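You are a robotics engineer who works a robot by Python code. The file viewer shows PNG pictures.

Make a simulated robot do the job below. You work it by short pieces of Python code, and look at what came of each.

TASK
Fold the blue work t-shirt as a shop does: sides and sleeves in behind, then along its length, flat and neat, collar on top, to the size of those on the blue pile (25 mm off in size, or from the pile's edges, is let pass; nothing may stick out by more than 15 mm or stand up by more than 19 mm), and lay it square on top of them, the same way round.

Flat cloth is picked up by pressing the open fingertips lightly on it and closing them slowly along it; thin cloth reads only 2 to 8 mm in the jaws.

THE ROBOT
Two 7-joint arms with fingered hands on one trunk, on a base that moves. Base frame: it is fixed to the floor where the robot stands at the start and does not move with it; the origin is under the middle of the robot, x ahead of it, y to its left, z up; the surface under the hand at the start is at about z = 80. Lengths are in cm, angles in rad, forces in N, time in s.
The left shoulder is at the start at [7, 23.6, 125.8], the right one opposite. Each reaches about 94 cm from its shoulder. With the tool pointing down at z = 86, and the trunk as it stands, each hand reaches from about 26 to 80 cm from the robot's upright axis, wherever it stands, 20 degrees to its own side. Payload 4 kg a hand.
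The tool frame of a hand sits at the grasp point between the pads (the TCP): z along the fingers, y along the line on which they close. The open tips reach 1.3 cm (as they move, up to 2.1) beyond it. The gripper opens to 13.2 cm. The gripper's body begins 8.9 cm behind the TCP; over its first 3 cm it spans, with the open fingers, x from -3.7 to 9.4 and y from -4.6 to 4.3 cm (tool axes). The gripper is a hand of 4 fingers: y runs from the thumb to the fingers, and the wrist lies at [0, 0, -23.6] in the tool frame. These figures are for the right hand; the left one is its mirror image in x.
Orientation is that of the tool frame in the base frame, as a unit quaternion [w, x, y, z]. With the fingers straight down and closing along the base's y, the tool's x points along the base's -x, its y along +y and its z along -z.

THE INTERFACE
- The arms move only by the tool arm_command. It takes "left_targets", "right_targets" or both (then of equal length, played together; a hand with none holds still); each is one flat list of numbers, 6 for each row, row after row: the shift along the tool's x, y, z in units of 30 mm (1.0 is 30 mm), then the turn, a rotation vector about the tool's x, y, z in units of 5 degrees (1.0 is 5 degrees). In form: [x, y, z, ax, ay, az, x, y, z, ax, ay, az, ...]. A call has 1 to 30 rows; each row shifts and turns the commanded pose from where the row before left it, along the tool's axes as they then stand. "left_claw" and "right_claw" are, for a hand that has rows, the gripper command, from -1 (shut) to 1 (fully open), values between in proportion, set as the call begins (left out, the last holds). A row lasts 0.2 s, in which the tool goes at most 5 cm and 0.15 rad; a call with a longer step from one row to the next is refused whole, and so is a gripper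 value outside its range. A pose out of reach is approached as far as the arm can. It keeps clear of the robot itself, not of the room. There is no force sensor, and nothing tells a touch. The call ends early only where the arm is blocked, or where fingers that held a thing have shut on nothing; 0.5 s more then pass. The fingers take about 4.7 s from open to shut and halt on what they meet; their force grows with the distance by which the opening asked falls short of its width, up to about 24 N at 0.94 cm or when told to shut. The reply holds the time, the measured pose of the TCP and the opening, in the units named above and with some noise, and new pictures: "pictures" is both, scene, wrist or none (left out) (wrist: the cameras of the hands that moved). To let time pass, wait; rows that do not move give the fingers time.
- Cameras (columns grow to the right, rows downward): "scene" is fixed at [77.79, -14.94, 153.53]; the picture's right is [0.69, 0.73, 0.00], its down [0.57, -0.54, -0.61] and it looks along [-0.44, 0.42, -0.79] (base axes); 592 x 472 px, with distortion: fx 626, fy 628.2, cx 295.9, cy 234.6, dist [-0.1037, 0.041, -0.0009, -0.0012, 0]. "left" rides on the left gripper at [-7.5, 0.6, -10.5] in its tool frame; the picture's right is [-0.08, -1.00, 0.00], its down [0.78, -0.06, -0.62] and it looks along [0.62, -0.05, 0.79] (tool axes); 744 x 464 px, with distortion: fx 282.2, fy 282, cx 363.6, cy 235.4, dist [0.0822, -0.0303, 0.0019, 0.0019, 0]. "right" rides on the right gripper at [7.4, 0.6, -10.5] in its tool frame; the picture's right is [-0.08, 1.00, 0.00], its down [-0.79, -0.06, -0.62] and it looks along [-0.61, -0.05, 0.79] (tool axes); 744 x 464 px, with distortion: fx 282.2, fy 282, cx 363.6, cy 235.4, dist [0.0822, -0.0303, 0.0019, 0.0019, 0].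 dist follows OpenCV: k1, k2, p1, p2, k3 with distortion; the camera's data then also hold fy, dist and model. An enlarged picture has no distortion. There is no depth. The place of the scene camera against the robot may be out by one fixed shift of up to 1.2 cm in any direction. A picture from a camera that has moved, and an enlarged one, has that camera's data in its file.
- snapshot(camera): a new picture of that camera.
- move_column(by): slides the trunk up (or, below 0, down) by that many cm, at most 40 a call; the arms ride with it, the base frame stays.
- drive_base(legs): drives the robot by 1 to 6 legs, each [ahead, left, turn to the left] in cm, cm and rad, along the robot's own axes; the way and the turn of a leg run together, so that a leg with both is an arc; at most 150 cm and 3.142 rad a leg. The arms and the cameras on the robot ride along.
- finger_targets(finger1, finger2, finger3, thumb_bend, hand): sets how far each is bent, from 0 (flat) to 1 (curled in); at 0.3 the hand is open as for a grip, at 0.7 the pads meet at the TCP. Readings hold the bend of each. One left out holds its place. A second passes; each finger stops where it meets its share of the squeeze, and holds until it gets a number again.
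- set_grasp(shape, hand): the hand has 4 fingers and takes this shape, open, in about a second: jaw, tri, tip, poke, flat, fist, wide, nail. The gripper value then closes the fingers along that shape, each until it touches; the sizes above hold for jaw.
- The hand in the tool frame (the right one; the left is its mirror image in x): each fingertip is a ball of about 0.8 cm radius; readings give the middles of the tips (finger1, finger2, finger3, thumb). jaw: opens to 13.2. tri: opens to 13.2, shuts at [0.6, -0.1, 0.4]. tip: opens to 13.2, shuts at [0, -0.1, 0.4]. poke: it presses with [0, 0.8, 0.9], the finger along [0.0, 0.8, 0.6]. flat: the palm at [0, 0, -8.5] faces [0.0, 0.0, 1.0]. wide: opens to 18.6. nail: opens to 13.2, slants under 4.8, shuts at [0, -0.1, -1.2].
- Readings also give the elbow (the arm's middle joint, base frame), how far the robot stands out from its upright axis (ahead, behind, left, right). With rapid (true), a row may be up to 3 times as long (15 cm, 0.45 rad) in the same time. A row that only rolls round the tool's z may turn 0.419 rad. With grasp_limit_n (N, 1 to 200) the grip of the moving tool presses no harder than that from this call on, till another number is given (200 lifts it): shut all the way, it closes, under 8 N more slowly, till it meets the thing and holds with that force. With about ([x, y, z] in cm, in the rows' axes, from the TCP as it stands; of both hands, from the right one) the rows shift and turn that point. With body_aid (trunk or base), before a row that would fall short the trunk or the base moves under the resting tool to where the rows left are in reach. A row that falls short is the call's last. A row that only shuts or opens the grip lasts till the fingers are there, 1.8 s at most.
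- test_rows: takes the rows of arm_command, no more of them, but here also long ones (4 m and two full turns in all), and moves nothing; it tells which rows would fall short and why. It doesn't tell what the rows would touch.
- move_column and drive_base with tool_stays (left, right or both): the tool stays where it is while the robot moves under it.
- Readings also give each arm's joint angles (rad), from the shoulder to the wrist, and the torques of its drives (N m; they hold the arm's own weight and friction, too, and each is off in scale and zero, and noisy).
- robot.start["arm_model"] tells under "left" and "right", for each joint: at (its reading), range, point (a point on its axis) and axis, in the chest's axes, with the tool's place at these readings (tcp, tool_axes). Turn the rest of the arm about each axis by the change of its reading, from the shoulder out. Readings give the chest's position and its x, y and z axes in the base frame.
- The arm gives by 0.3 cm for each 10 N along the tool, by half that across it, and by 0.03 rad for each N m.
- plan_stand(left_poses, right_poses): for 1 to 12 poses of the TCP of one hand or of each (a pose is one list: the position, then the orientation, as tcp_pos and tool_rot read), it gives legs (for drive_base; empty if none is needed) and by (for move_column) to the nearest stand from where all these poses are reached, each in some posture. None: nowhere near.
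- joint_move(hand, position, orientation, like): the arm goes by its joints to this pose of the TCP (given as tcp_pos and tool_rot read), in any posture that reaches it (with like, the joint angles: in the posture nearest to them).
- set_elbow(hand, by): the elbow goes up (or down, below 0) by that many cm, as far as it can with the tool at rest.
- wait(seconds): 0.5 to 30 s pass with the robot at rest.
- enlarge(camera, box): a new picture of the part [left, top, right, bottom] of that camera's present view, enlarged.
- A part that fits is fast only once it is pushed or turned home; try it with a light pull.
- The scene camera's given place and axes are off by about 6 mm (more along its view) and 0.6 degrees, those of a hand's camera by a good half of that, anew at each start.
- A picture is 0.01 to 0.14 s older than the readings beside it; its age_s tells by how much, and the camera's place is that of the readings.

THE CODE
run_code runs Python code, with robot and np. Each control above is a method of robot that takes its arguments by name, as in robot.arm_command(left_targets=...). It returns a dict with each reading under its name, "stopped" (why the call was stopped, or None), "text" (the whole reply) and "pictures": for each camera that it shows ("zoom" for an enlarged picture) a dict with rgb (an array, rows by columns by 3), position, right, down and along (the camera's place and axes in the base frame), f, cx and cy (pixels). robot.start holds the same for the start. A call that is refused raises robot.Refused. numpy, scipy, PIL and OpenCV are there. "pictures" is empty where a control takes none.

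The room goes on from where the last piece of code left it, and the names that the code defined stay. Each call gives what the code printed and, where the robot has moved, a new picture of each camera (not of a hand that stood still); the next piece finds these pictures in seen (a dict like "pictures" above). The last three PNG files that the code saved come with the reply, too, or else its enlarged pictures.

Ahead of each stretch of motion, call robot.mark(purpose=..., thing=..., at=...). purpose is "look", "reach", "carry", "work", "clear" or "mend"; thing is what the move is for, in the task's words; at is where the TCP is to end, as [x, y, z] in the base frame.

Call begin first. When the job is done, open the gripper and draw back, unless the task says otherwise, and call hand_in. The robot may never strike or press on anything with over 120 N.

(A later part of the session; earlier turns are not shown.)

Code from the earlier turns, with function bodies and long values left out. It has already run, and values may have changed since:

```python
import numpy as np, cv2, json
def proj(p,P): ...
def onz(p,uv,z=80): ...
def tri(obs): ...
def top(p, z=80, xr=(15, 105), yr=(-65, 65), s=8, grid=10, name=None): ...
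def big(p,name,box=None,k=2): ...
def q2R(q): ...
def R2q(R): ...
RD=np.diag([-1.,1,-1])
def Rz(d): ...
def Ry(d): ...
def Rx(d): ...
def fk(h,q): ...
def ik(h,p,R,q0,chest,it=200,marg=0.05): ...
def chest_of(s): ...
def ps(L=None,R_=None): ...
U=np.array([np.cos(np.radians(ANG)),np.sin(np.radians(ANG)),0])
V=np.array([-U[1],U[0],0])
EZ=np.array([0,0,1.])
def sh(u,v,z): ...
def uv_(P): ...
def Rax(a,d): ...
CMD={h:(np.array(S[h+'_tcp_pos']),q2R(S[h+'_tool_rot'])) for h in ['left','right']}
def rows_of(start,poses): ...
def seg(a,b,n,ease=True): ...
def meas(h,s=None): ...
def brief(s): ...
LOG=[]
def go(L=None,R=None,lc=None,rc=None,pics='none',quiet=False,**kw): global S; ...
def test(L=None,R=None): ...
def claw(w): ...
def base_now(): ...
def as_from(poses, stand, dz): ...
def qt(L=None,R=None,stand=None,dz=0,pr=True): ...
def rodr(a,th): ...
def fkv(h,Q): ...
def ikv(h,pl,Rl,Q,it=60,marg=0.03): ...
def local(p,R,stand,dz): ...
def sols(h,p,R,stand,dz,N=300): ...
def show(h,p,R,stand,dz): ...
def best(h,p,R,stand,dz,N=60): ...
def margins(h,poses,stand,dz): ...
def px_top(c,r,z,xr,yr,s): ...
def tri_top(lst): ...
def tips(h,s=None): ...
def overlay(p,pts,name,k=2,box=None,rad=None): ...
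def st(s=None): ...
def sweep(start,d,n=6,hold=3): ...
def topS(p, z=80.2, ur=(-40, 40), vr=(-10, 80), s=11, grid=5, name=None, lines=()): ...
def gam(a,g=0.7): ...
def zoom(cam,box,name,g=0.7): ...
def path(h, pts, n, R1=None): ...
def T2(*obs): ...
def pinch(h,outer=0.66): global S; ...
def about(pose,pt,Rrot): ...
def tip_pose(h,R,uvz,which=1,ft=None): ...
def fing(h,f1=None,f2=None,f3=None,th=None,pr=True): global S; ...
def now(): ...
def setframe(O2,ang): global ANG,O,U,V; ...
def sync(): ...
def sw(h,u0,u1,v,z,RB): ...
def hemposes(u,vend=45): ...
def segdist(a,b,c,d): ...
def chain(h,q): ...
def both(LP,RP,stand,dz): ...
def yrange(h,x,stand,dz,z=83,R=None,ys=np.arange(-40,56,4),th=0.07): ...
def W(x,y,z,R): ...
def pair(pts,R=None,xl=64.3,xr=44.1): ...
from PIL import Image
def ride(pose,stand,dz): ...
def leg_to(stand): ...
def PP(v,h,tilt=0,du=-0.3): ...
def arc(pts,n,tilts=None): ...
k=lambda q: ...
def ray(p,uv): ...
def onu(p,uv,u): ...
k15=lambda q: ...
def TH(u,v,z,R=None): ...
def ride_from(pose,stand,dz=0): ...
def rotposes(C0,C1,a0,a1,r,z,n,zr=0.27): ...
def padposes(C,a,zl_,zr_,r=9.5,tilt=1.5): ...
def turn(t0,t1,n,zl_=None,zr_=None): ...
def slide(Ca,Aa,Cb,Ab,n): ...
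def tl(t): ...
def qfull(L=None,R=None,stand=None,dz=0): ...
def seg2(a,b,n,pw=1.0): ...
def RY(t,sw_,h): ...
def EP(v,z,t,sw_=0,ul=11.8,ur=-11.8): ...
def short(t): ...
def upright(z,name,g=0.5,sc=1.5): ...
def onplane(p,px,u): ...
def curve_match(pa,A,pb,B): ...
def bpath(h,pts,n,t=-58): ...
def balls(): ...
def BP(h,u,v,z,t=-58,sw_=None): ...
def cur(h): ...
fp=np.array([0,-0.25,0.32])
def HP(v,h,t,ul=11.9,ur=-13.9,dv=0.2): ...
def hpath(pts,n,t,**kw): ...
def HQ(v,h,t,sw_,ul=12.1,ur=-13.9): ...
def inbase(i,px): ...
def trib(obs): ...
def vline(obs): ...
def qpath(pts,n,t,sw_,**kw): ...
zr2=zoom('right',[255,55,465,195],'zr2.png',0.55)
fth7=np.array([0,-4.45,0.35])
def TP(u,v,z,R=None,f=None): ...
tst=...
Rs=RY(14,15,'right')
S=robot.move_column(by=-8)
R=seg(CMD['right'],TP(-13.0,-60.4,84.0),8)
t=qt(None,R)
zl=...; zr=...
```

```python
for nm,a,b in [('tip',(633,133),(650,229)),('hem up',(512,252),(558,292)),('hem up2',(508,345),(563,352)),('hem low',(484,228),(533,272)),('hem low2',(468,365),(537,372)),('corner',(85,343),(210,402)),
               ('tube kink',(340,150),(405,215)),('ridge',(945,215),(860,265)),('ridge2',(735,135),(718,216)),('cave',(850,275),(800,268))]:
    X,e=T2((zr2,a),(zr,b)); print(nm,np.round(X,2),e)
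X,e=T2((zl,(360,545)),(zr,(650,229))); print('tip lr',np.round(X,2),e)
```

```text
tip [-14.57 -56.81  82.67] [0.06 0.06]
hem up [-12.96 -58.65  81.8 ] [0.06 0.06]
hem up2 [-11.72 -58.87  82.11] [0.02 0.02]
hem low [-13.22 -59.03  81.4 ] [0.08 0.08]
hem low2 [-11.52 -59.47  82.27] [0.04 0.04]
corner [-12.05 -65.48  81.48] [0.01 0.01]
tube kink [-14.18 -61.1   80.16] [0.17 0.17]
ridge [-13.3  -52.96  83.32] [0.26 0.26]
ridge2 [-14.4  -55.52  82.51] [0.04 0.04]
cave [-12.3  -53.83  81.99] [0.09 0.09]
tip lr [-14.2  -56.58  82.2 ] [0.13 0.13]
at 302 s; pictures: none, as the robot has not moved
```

```python
def tpath(h,pts,n,R=None,f=None):
    P=[TP(*q,R,f) for q in pts]; return path(h,[tuple(np.r_[uv_(p[0]),p[0][2]]) for p in P],n,P[-1][1])
R=tpath('right',[(-12.8,-60.4,82.4),(-12.6,-59.9,81.6),(-12.0,-58.6,81.6),(-11.2,-57.7,82.3),(-10.0,-57.6,83.2)],14)
t=qt(None,R)
if 'every row' in t:
    go(None,R,quiet=True); balls()
    zr=zoom('right',[150,80,450,330],'zr.png',0.55); zl=zoom('left',[250,200,550,440],'zl.png',0.55)
```

```text
(np.float64(22.44), np.float64(-8.16), np.float64(9.11002894258009)) 0 every row is in reach
left [[12.25, -55.3, 85.45], [9.89, -55.16, 85.45], [7.58, -55.21, 85.46], [9.93, -61.01, 85.72]]
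right [[-12.26, -48.99, 84.43], [-9.99, -49.09, 85.04], [-7.78, -49.23, 85.68], [-10.06, -57.61, 83.09]]
at 305 s; pictures: scene, right, zr.png, zl.png
```

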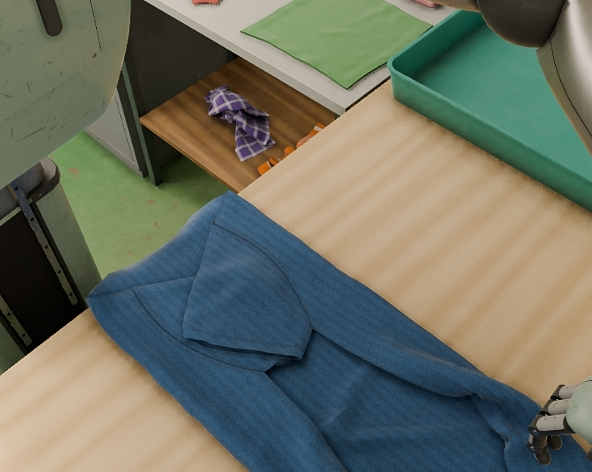

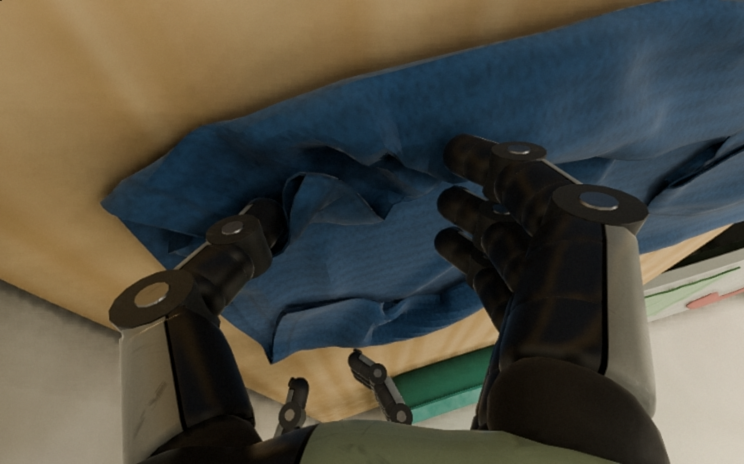

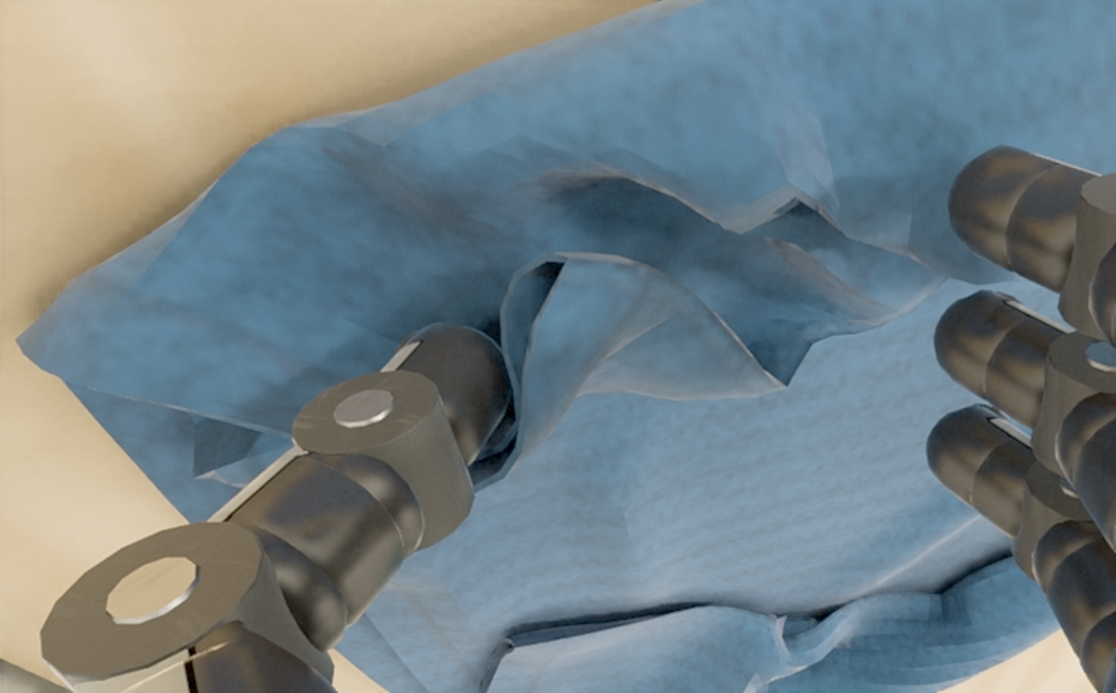

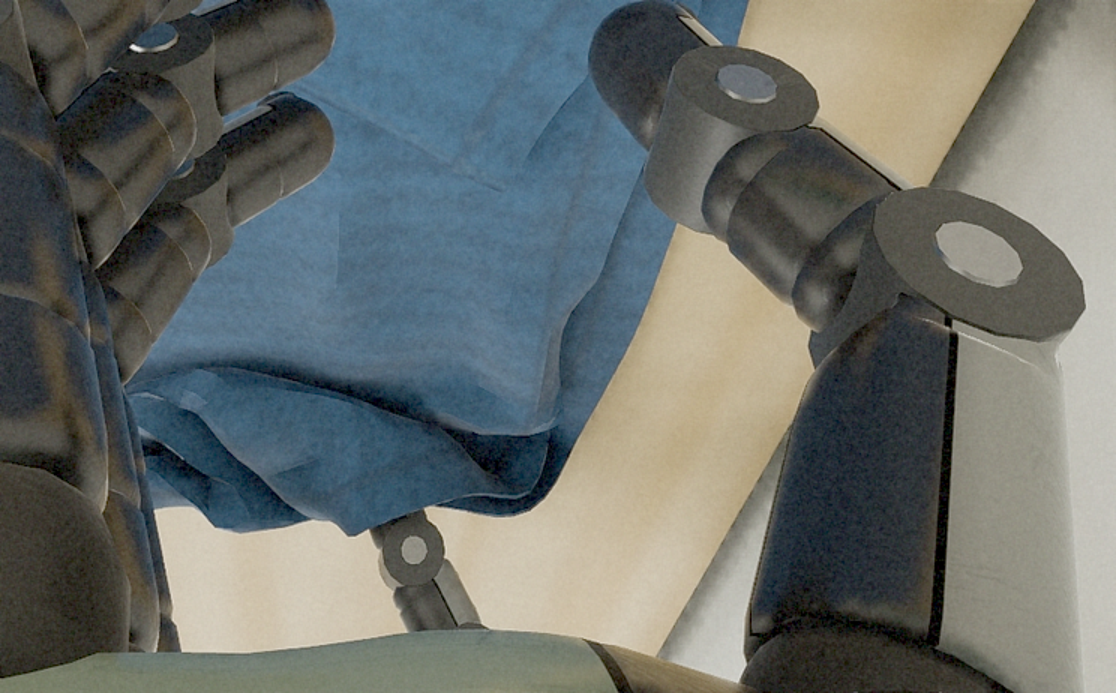

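```python
for nm,a,b in [('tip',(352,535),(562,260)),('root near',(185,412),(788,385)),('corner',(535,510),(18,342)),('kink',(218,527),(795,195))]:
    X,e=T2((zl,a),(zr,b)); print(nm,np.round(X,2),e)
print('seam'); curve_match(zr,[(610,258),(660,275),(720,325),(760,365)],zl,[(352,535),(305,520),(265,478),(225,445),(200,415),(180,410)])
```

```text
tip [-12.17 -55.78  82.78] [0.42 0.42]
root near [ -6.52 -51.25  81.82] [0.27 0.27]
corner [-12.32 -62.93  81.85] [0.39 0.39]
kink [-12.25 -51.62  82.67] [0.01 0.01]
seam
    (610, 258) [-11.78 -54.64  82.55] [0.01 0.01] 28
    (660, 275) [-10.96 -53.91  82.27] [0.01 0.01] 44
    (720, 325) [ -9.3  -52.94  82.13] [0. 0.] 68
    (760, 365) [ -7.95 -52.23  82.18] [0. 0.] 87
at 305 s; pictures: none, as the robot has not moved
```

```python
Rs2=RY(14,6,'right'); f17=np.array([0,-1.8,0.38])
R=seg(CMD['right'],TP(-10.2,-57.5,83.1,Rs2,f17),9,ease=False)
t=qt(None,R)
if 'every row' in t:
    go(None,R,rc=claw(1.7),quiet=True); balls()
    zr=zoom('right',[230,100,490,320],'zr.png',0.55); zl=zoom('left',[250,280,480,440],'zl.png',0.55)
```

```text
(np.float64(22.44), np.float64(-8.16), np.float64(9.11002894258009)) 0 every row is in reach
left [[12.25, -55.3, 85.44], [9.89, -55.16, 85.44], [7.58, -55.21, 85.45], [9.93, -61.01, 85.71]]
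right [[-12.57, -54.74, 83.41], [-10.27, -54.75, 83.69], [-7.91, -54.7, 83.9], [-10.24, -57.37, 83.3]]
at 309 s; pictures: scene, right, zr.png, zl.png
```

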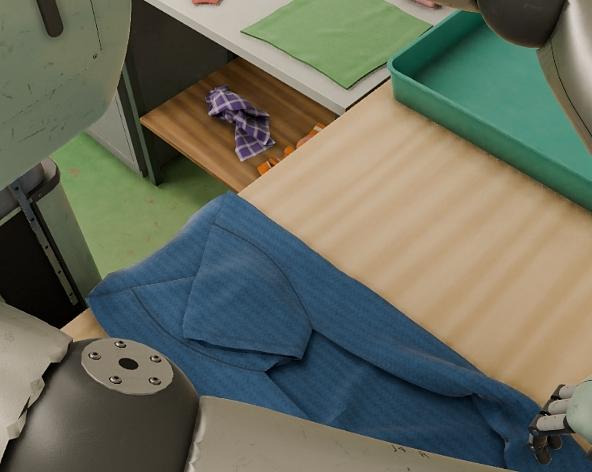

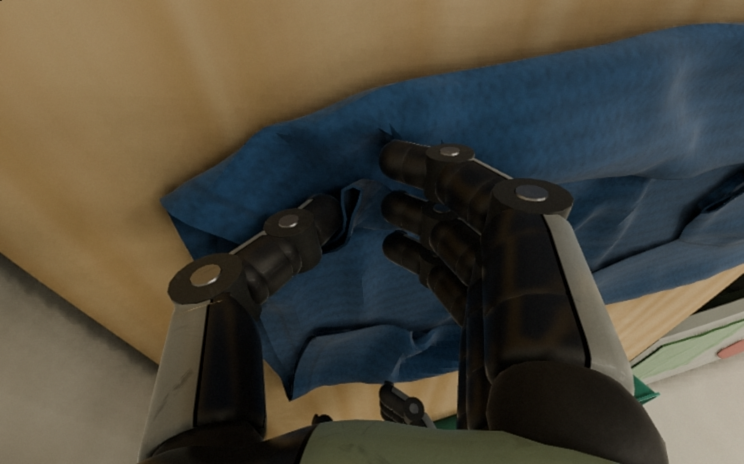

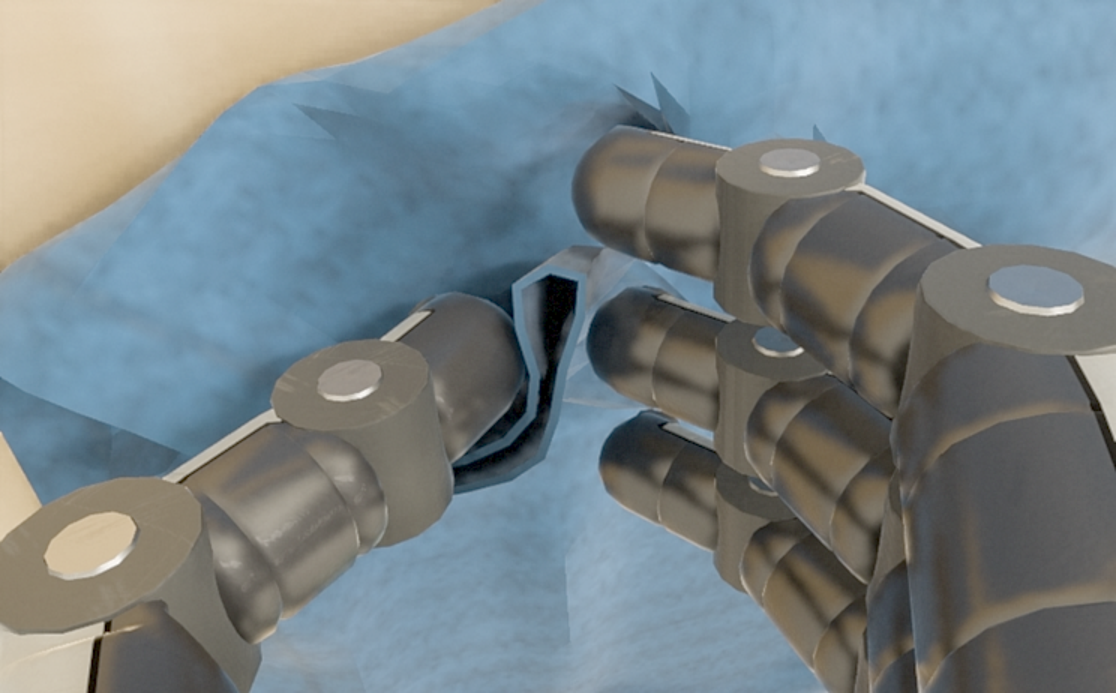

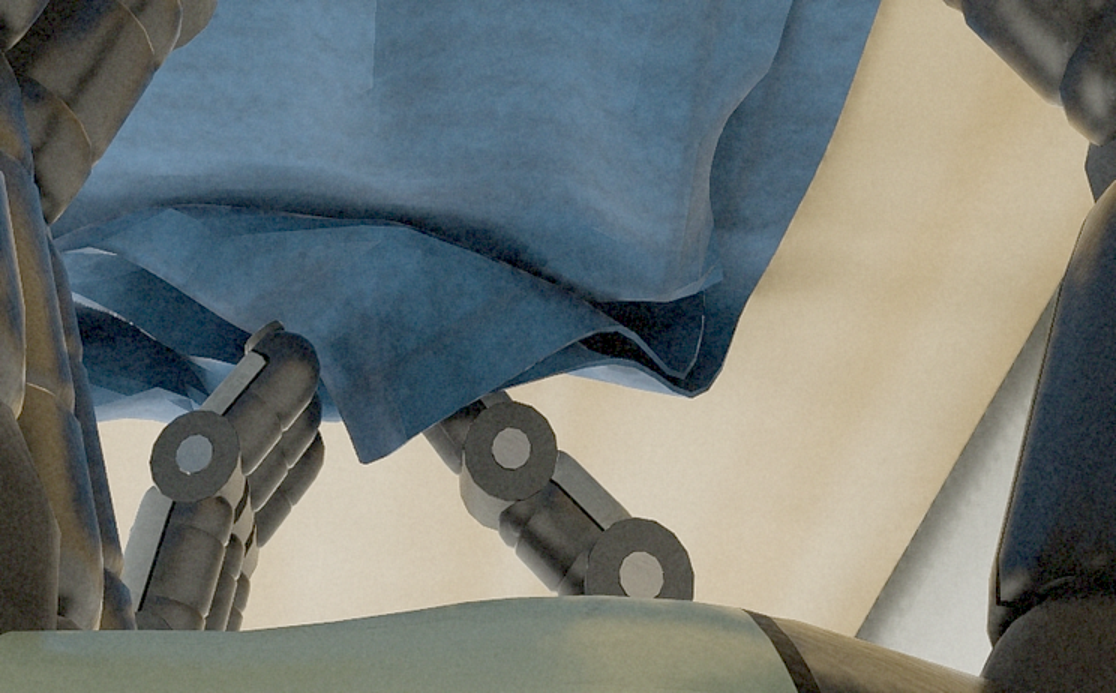

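```python
fing('right',0.6,0.73,0.6,0.73)
def YP(h,u,v,z,yaw,lean_far=0,lean_in=0):
    # pinch point pose: yaw about z, then the tool leaned so that it points away from the robot / toward +u
    R=Rax(V,0)@Rax(U,-lean_far)@Rax(V,-lean_in)@Rz(yaw)@RD
    return (sh(u,v,z)-R@fp,R)
print(YP('right',0,0,0,93,20,15)[1][:,2])
def ypath(h,pts,n,yaw,lf,li):
    P=[YP(h,*q,yaw,lf,li) for q in pts]; return path(h,[tuple(np.r_[uv_(p[0]),p[0][2]]) for p in P],n,P[-1][1])
R=ypath('right',[(-9.3,-57.2,86),(-7.2,-59.8,88.5)],10,53,12,12)
ex=[YP('right',-5.5,-62,87,10,22,12),YP('right',-5.5,-64,83,0,25,12),YP('right',-3,-64,83,0,25,12)]
t=qt(None,R+ex)
if 'every row' in t:
    go(None,R); balls()
    zl=zoom('left',[100,200,520,450],'zl.png',0.55)
```

```text
right t 309.8 [0.6, 0.7, 0.6, 0.7] [[2.3, 2.46, 0.48], [0.04, 0.9, 0.4], [-2.29, 2.4, 0.53], [0.05, -0.92, 0.28]] None
[ 0.32  0.28 -0.91]
(np.float64(22.44), np.float64(-8.16), np.float64(9.11002894258009)) 0 every row is in reach
t 312.4 stopped None base [22.44, -8.16, 0.159] chest z 130.62
  left [82.6  22.24 85.95] err [ 0.06  0.   -0.13] rot err [0. 0. 0.] w 4.07 bend [0.58, 0.58, 0.58, 0.58]
     q [1.445, 0.387, -1.801, 1.014, -1.269, 0.044, -1.028] tq [32.75, -0.63, 5.49, -0.29, -0.11, 0.07, 0.0] elb [56.6, 31.31, 125.79]
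  right [84.81  5.09 88.78] err [-0.17 -0.23 -0.02] rot err [-0.  -0.2 -0. ] w 2.59 bend [0.6, 0.7, 0.6, 0.7]
     q [1.422, 0.148, -1.709, 1.196, -1.084, -0.183, 0.222] tq [22.64, -3.17, 8.76, 1.77, 0.74, -0.08, 0.01] elb [67.2, -27.2, 125.09]
left [[12.23, -55.3, 85.45], [9.87, -55.16, 85.45], [7.56, -55.21, 85.46], [9.91, -61.01, 85.72]]
right [[-7.4, -56.18, 87.58], [-6.71, -58.72, 88.36], [-3.99, -58.97, 88.86], [-7.88, -60.1, 88.53]]
at 312 s; pictures: scene, right, zl.png
```

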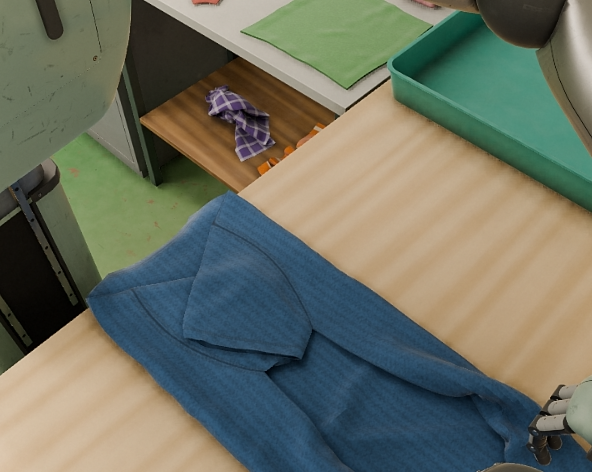

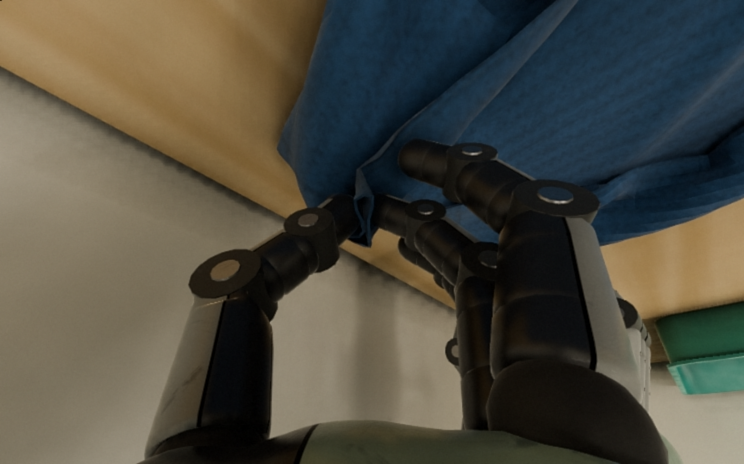

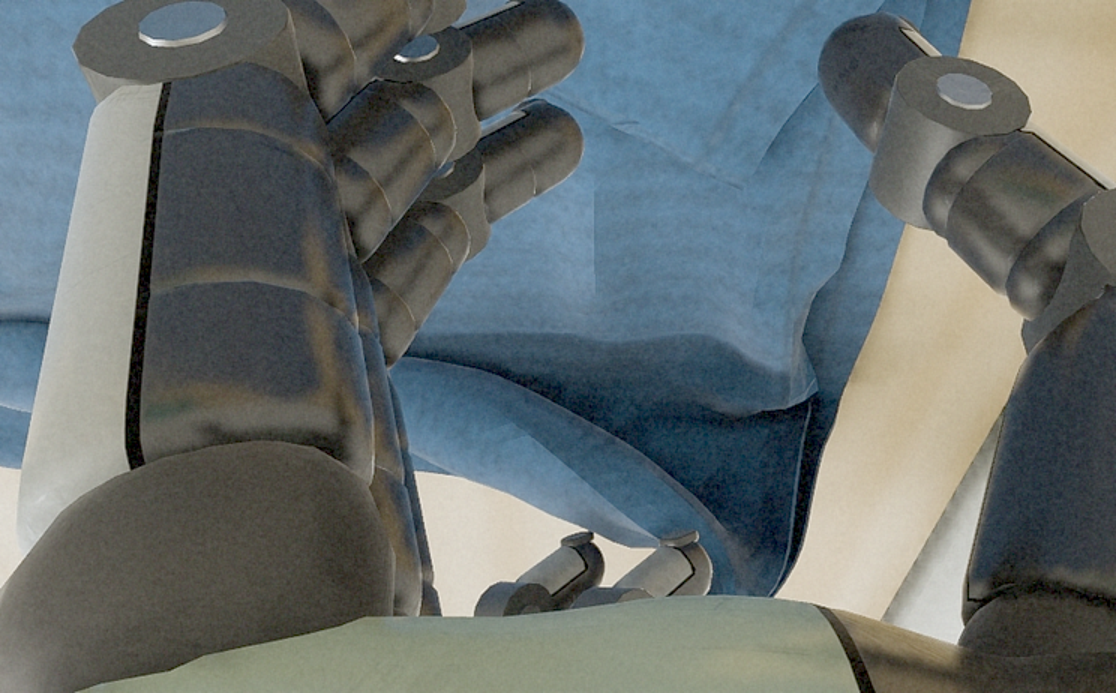

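```python
R=ypath('right',[(-7.2,-62.0,87.6),(-7.2,-63.6,86.0)],10,15,22,10)
t=qt(None,R)
if 'every row' in t:
    go(None,R,quiet=True); balls()
    ps_=robot.snapshot(camera='scene')['pictures']['scene']
    topS(ps_,z=80.6,ur=(-22,22),vr=(-68,10),s=15,name='cur_top.png')
    zl=zoom('left',[0,200,520,450],'zl.png',0.55)
```

```text
(np.float64(22.44), np.float64(-8.16), np.float64(9.11002894258009)) 0 every row is in reach
left [[12.25, -55.31, 85.45], [9.89, -55.17, 85.45], [7.58, -55.22, 85.46], [9.93, -61.02, 85.72]]
right [[-5.09, -60.88, 85.11], [-6.14, -63.27, 85.97], [-4.19, -65.01, 86.89], [-7.92, -63.68, 85.93]]
at 316 s; pictures: scene, right, cur_top.png, zl.png
```

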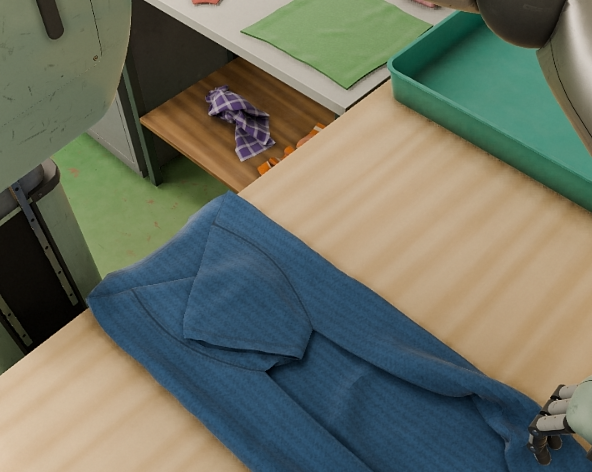

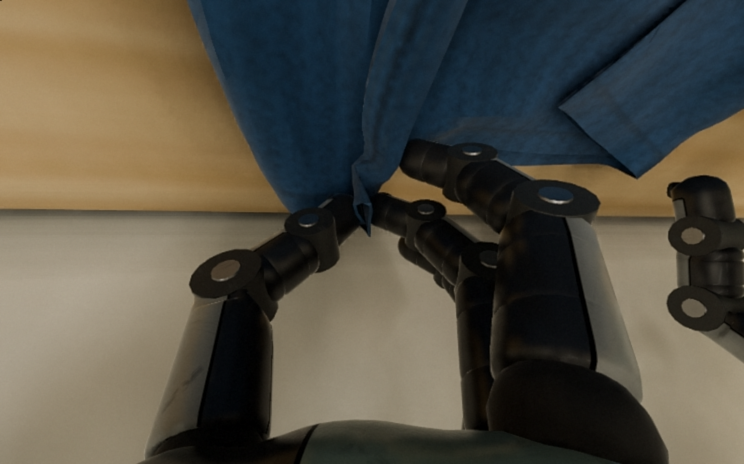

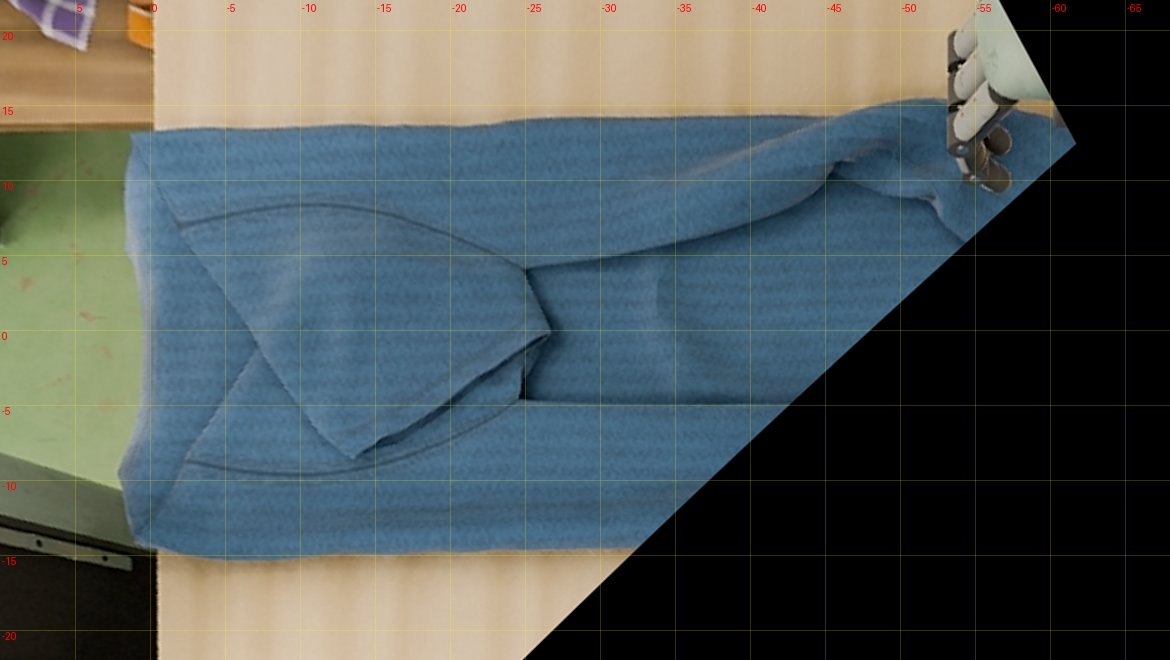

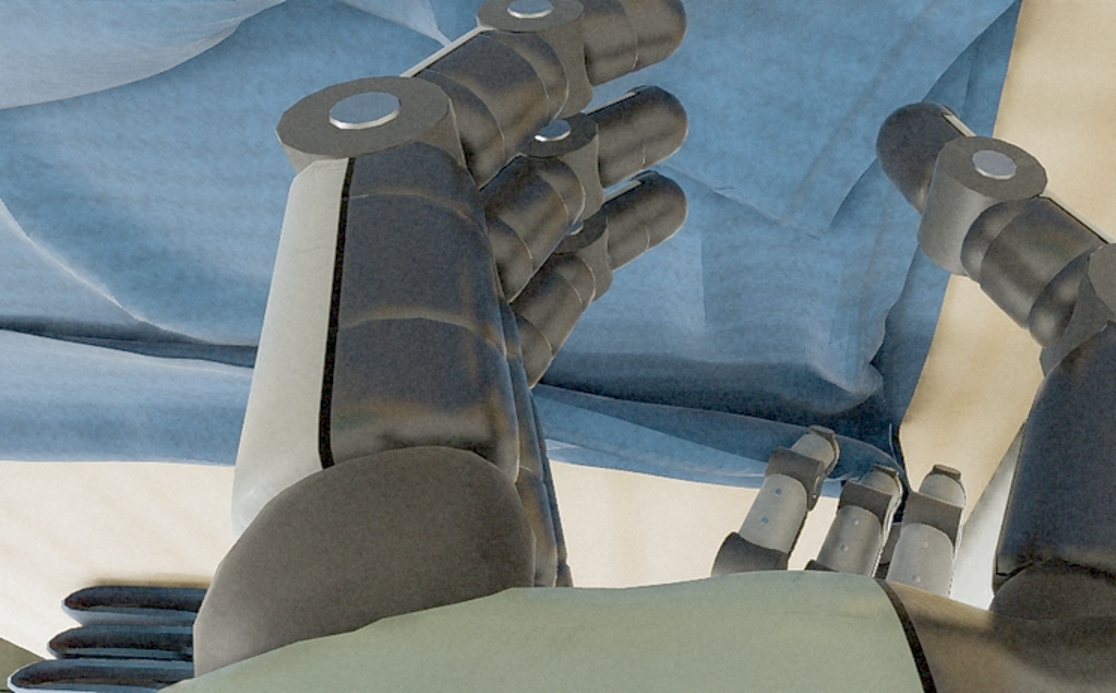

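```python
R=ypath('right',[(-6.8,-64.2,84.3),(-6.4,-64.5,82.9)],7,3,20,4)
t=qt(None,R)
Rq=R[-1][1]; f4=np.array([0,-2.94,0.33])
ex=seg(R[-1],(sh(-7.3,-64.5,82.9)-Rq@f4,Rq),4)+seg((sh(-7.3,-64.5,82.9)-Rq@f4,Rq),(sh(-4.6,-64.3,82.9)-Rq@f4,Rq),5)
t=qt(None,R+ex+[(ex[-1][0]+6*EZ,Rq)])
if 'every row' in t:
    go(None,R,quiet=True); balls()
    pr_=robot.snapshot(camera='right')['pictures']['right']
    topS(pr_,z=80.8,ur=(-20,20),vr=(-70,-45),s=22,name='hem.png')
```

```text
(np.float64(22.44), np.float64(-8.16), np.float64(9.11002894258009)) 0 every row is in reach
(np.float64(22.44), np.float64(-8.16), np.float64(9.11002894258009)) 0 every row is in reach
left [[12.26, -55.3, 85.45], [9.9, -55.16, 85.45], [7.59, -55.21, 85.46], [9.94, -61.01, 85.72]]
right [[-3.71, -62.32, 82.1], [-5.28, -64.45, 82.84], [-3.79, -66.65, 83.61], [-7.11, -64.43, 82.83]]
at 318 s; pictures: scene, right, hem.png
```

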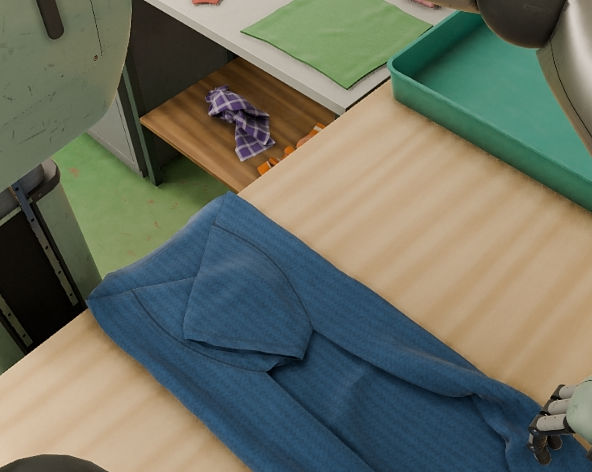

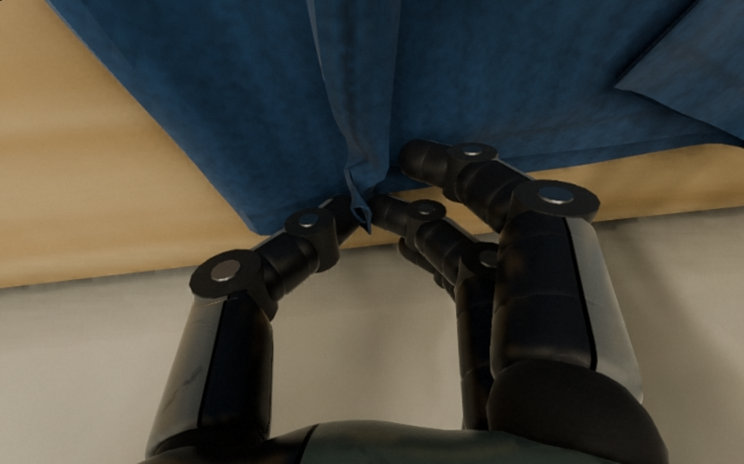

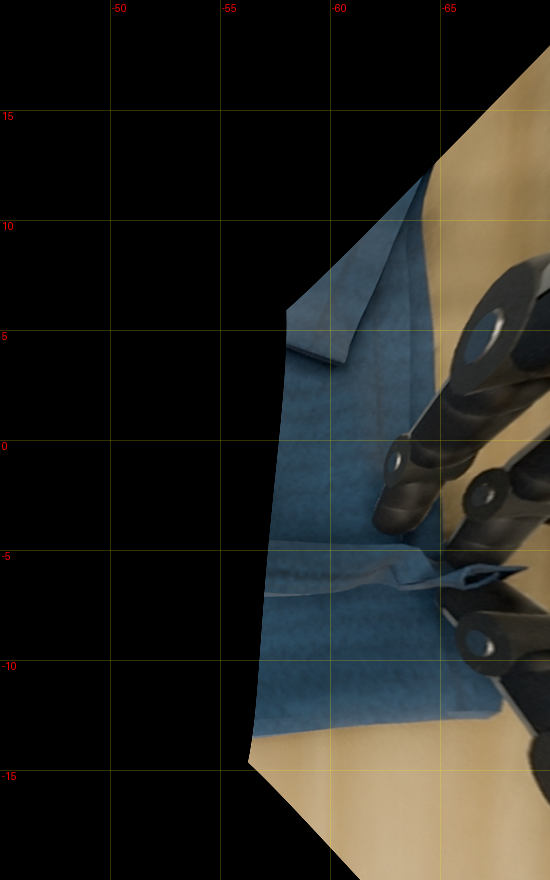

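```python
A_=(sh(-7.6,-63.9,82.6)-Rq@f4,Rq); B_=(sh(-5.6,-62.0,82.5)-Rq@f4,Rq); C_=(sh(-3.2,-60.5,82.7)-Rq@f4,Rq)
R=seg(CMD['right'],A_,5)+seg(A_,B_,4,ease=False)+seg(B_,C_,4,ease=False)
Dn=(sh(-3,-50,91),Rax(U,-5)@Rz(50)@RD)
R+=seg((C_[0],C_[1]),(C_[0]+3*EZ+1.5*V,C_[1]),2,ease=False); R+=seg(R[-1],Dn,10)
t=qt(None,R)
if 'every row' in t:
    go(None,R,rc=claw(4),quiet=True); balls()
    pr_=robot.snapshot(camera='right')['pictures']['right']; pl=robot.snapshot(camera='left')['pictures']['left']
    a=topS(pl,z=80.6,ur=(-20,20),vr=(-70,-30),s=17); b=topS(pr_,z=80.6,ur=(-20,20),vr=(-70,-30),s=17)
    Image.fromarray(np.hstack([a,b])).save('hem.png')
```

```text
(np.float64(22.44), np.float64(-8.16), np.float64(9.11002894258009)) 0 every row is in reach
left [[12.28, -55.29, 85.44], [9.92, -55.15, 85.44], [7.61, -55.21, 85.45], [9.96, -61.0, 85.71]]
right [[-2.78, -46.47, 90.06], [-1.05, -48.01, 90.19], [0.55, -49.59, 90.42], [-5.04, -52.25, 90.85]]
at 323 s; pictures: scene, right, hem.png
```

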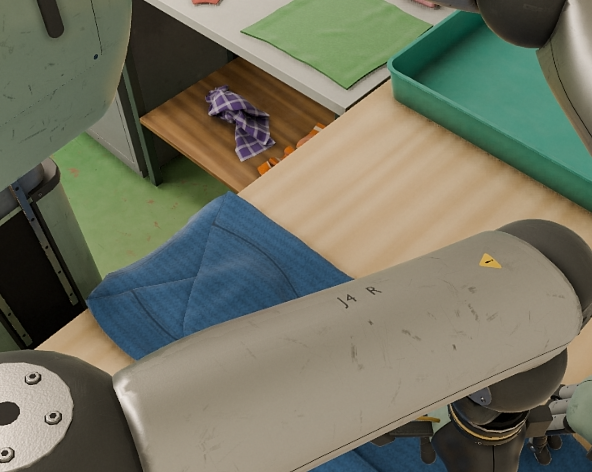

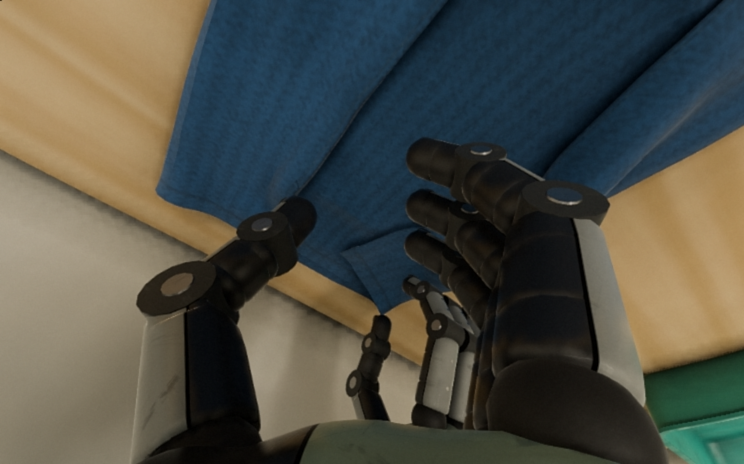

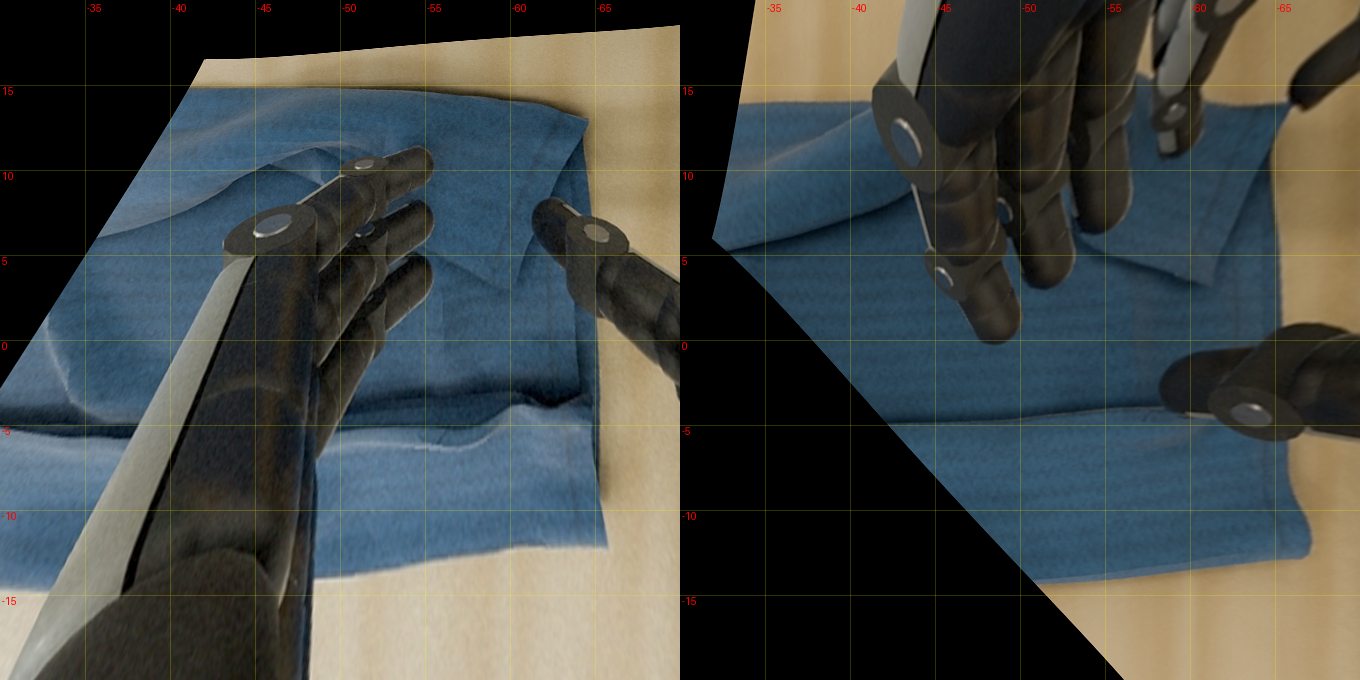

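```python
robot.mark(purpose='mend',thing='blue work t-shirt: draw the left flap straight',at=[float(x) for x in sh(4.7,-62,82)])
Ra_=RY(-12,0,'right'); Rl_=RY(-16,16,'left')
fl0=np.array(S['left_fingertips'][0]); fr1=np.array([0.0,2.81,0.53])
def LP(u,v,z): return (sh(u,v,z)-Rl_@fl0,Rl_)
def RP(u,v,z): return (sh(u,v,z)-Ra_@fr1,Ra_)
R=seg(CMD['right'],RP(-0.4,-29.3,84.5),11)+seg(RP(-0.4,-29.3,84.5),RP(-0.4,-29.3,81.05),6)
L=[CMD['left']]*4+seg(CMD['left'],LP(4.9,-59.4,83.8),7)+seg(LP(4.9,-59.4,83.8),LP(4.9,-59.4,81.1),6)
t=qt(L+[LP(5.2,-64.2,81.1)],R+[R[-1]])
if 'every row' in t:
    go(L,R); balls()
    zl=zoom('left',[100,60,520,330],'zl.png',0.55)
```

```text
(np.float64(22.44), np.float64(-8.16), np.float64(9.11002894258009)) 0 every row is in reach
t 326.9 stopped None base [22.44, -8.16, 0.159] chest z 130.61
  left [86.64 15.38 82.84] err [-0.02  0.05 -0.09] rot err [0.1 0.1 0. ] w 4.07 bend [0.58, 0.58, 0.58, 0.58]
     q [1.292, 0.51, -1.686, 1.18, -0.866, -0.03, -1.082] tq [30.17, -0.5, 6.17, 1.36, 0.73, 0.21, 0.03] elb [53.5, 34.79, 121.5]
  right [56.99 10.55 82.2 ] err [-0.08 -0.02  0.05] rot err [ 0.   0.1 -0.1] w 4.09 bend [0.58, 0.58, 0.58, 0.57]
     q [1.489, -0.335, -2.08, 1.576, -1.18, -0.269, 0.463] tq [14.79, -2.06, 6.97, 1.11, -0.05, -0.39, 0.0] elb [62.1, -11.71, 126.48]
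left [[4.94, -59.5, 81.02], [2.68, -59.07, 81.6], [0.46, -58.94, 82.23], [2.78, -64.63, 83.44]]
right [[-2.73, -29.26, 81.15], [-0.4, -29.21, 81.05], [1.91, -29.32, 81.17], [-0.4, -34.88, 82.53]]
at 327 s; pictures: scene, right, left, zl.png
```

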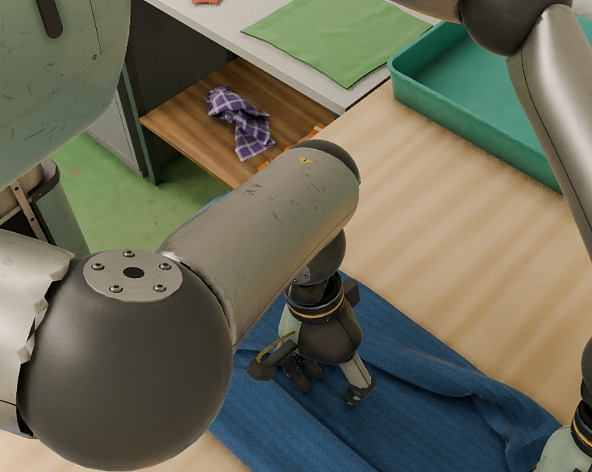

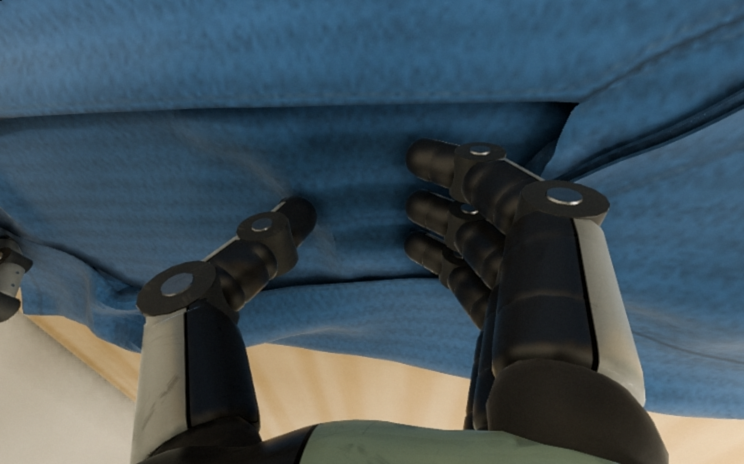

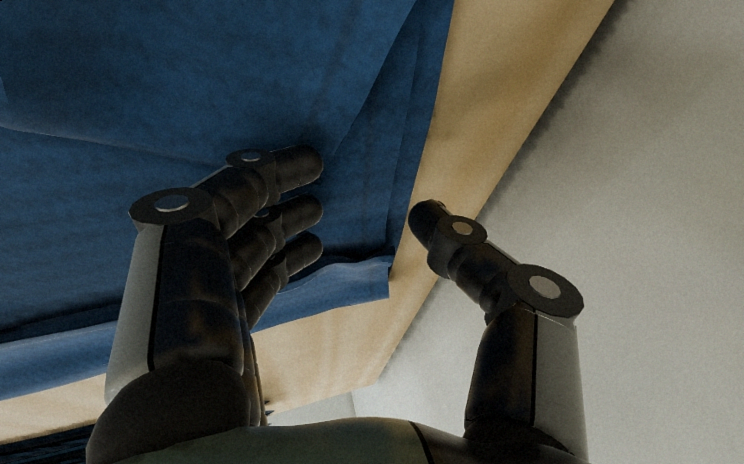

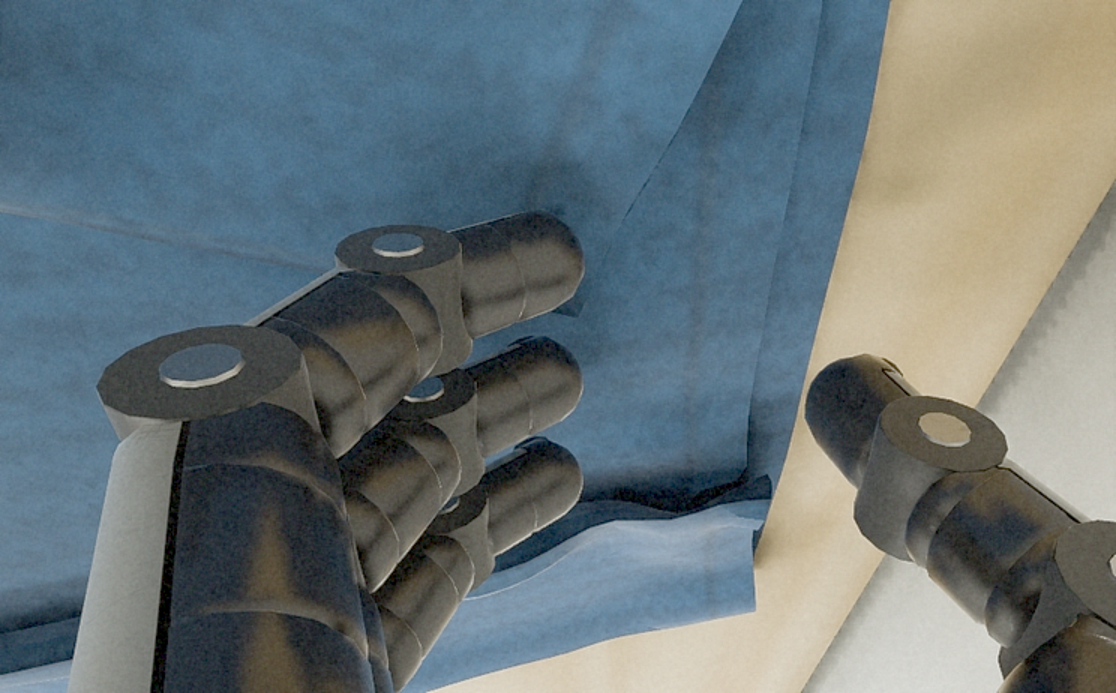

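```python
go([LP(4.9,-59.4,80.85)],[RP(-0.4,-29.3,80.75)]); balls()
```

```text
t 327.7 stopped None base [22.44, -8.16, 0.159] chest z 130.76
  left [86.58 15.36 82.73] err [-0.08  0.03  0.05] rot err [0.1 0.3 0.1] w 4.05 bend [0.59, 0.58, 0.58, 0.58]
     q [1.286, 0.503, -1.688, 1.168, -0.862, -0.026, -1.086] tq [28.17, -0.12, 5.39, 1.03, 0.6, -0.05, 0.0] elb [53.6, 34.6, 121.51]
  right [56.88 10.59 82.15] err [-0.19  0.02  0.3 ] rot err [0.1 0.4 0.1] w 4.01 bend [0.59, 0.59, 0.59, 0.57]
     q [1.452, -0.319, -2.054, 1.562, -1.208, -0.297, 0.435] tq [13.46, -3.23, 5.4, 1.63, 0.3, -0.23, 0.1] elb [62.21, -12.19, 125.59]
left [[4.92, -59.43, 80.92], [2.66, -59.01, 81.49], [0.44, -58.88, 82.13], [2.77, -64.57, 83.32]]
right [[-2.7, -29.15, 81.11], [-0.44, -29.12, 81.13], [1.87, -29.29, 81.15], [-0.35, -34.77, 82.46]]
at 328 s; pictures: scene
```

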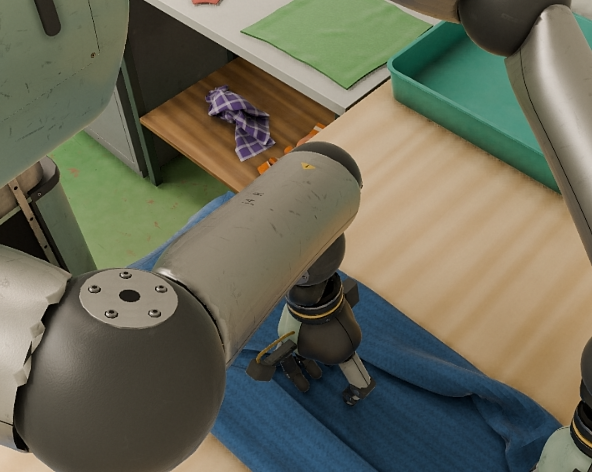

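```python
L=seg(CMD['left'],LP(4.7,-63.8,80.88),10)
go(L,None); balls()
ps_=robot.snapshot(camera='scene')['pictures']['scene']; pl=robot.snapshot(camera='left')['pictures']['left']
zs=zoom('scene',[330,290,592,472],'zs.png',0.6); zl=zoom('left',[100,0,520,330],'zl.png',0.55)
```

```text
t 330.2 stopped None base [22.44, -8.16, 0.159] chest z 130.73
  left [90.93 15.4  82.75] err [-0.13  0.04  0.04] rot err [0.1 0.7 0.1] w 4.0 bend [0.59, 0.58, 0.58, 0.58]
     q [1.309, 0.347, -1.714, 0.873, -0.878, 0.101, -1.166] tq [29.54, -0.45, 4.25, 0.11, 1.28, -0.21, -0.04] elb [56.3, 29.9, 121.6]
  right [57.03 10.57 82.25] err [-0.04 -0.    0.4 ] rot err [0.1 0.4 0. ] w 4.07 bend [0.58, 0.58, 0.58, 0.57]
     q [1.456, -0.318, -2.051, 1.562, -1.21, -0.295, 0.433] tq [12.12, -3.81, 5.63, 2.28, 0.51, 0.19, 0.07] elb [62.19, -12.3, 125.6]
left [[4.79, -63.81, 80.96], [2.47, -63.35, 81.53], [0.25, -63.23, 82.16], [2.58, -68.92, 83.32]]
right [[-2.75, -29.11, 81.17], [-0.41, -29.35, 81.26], [1.88, -29.25, 81.22], [-0.38, -34.92, 82.56]]
at 331 s; pictures: scene, left, zs.png, zl.png
```

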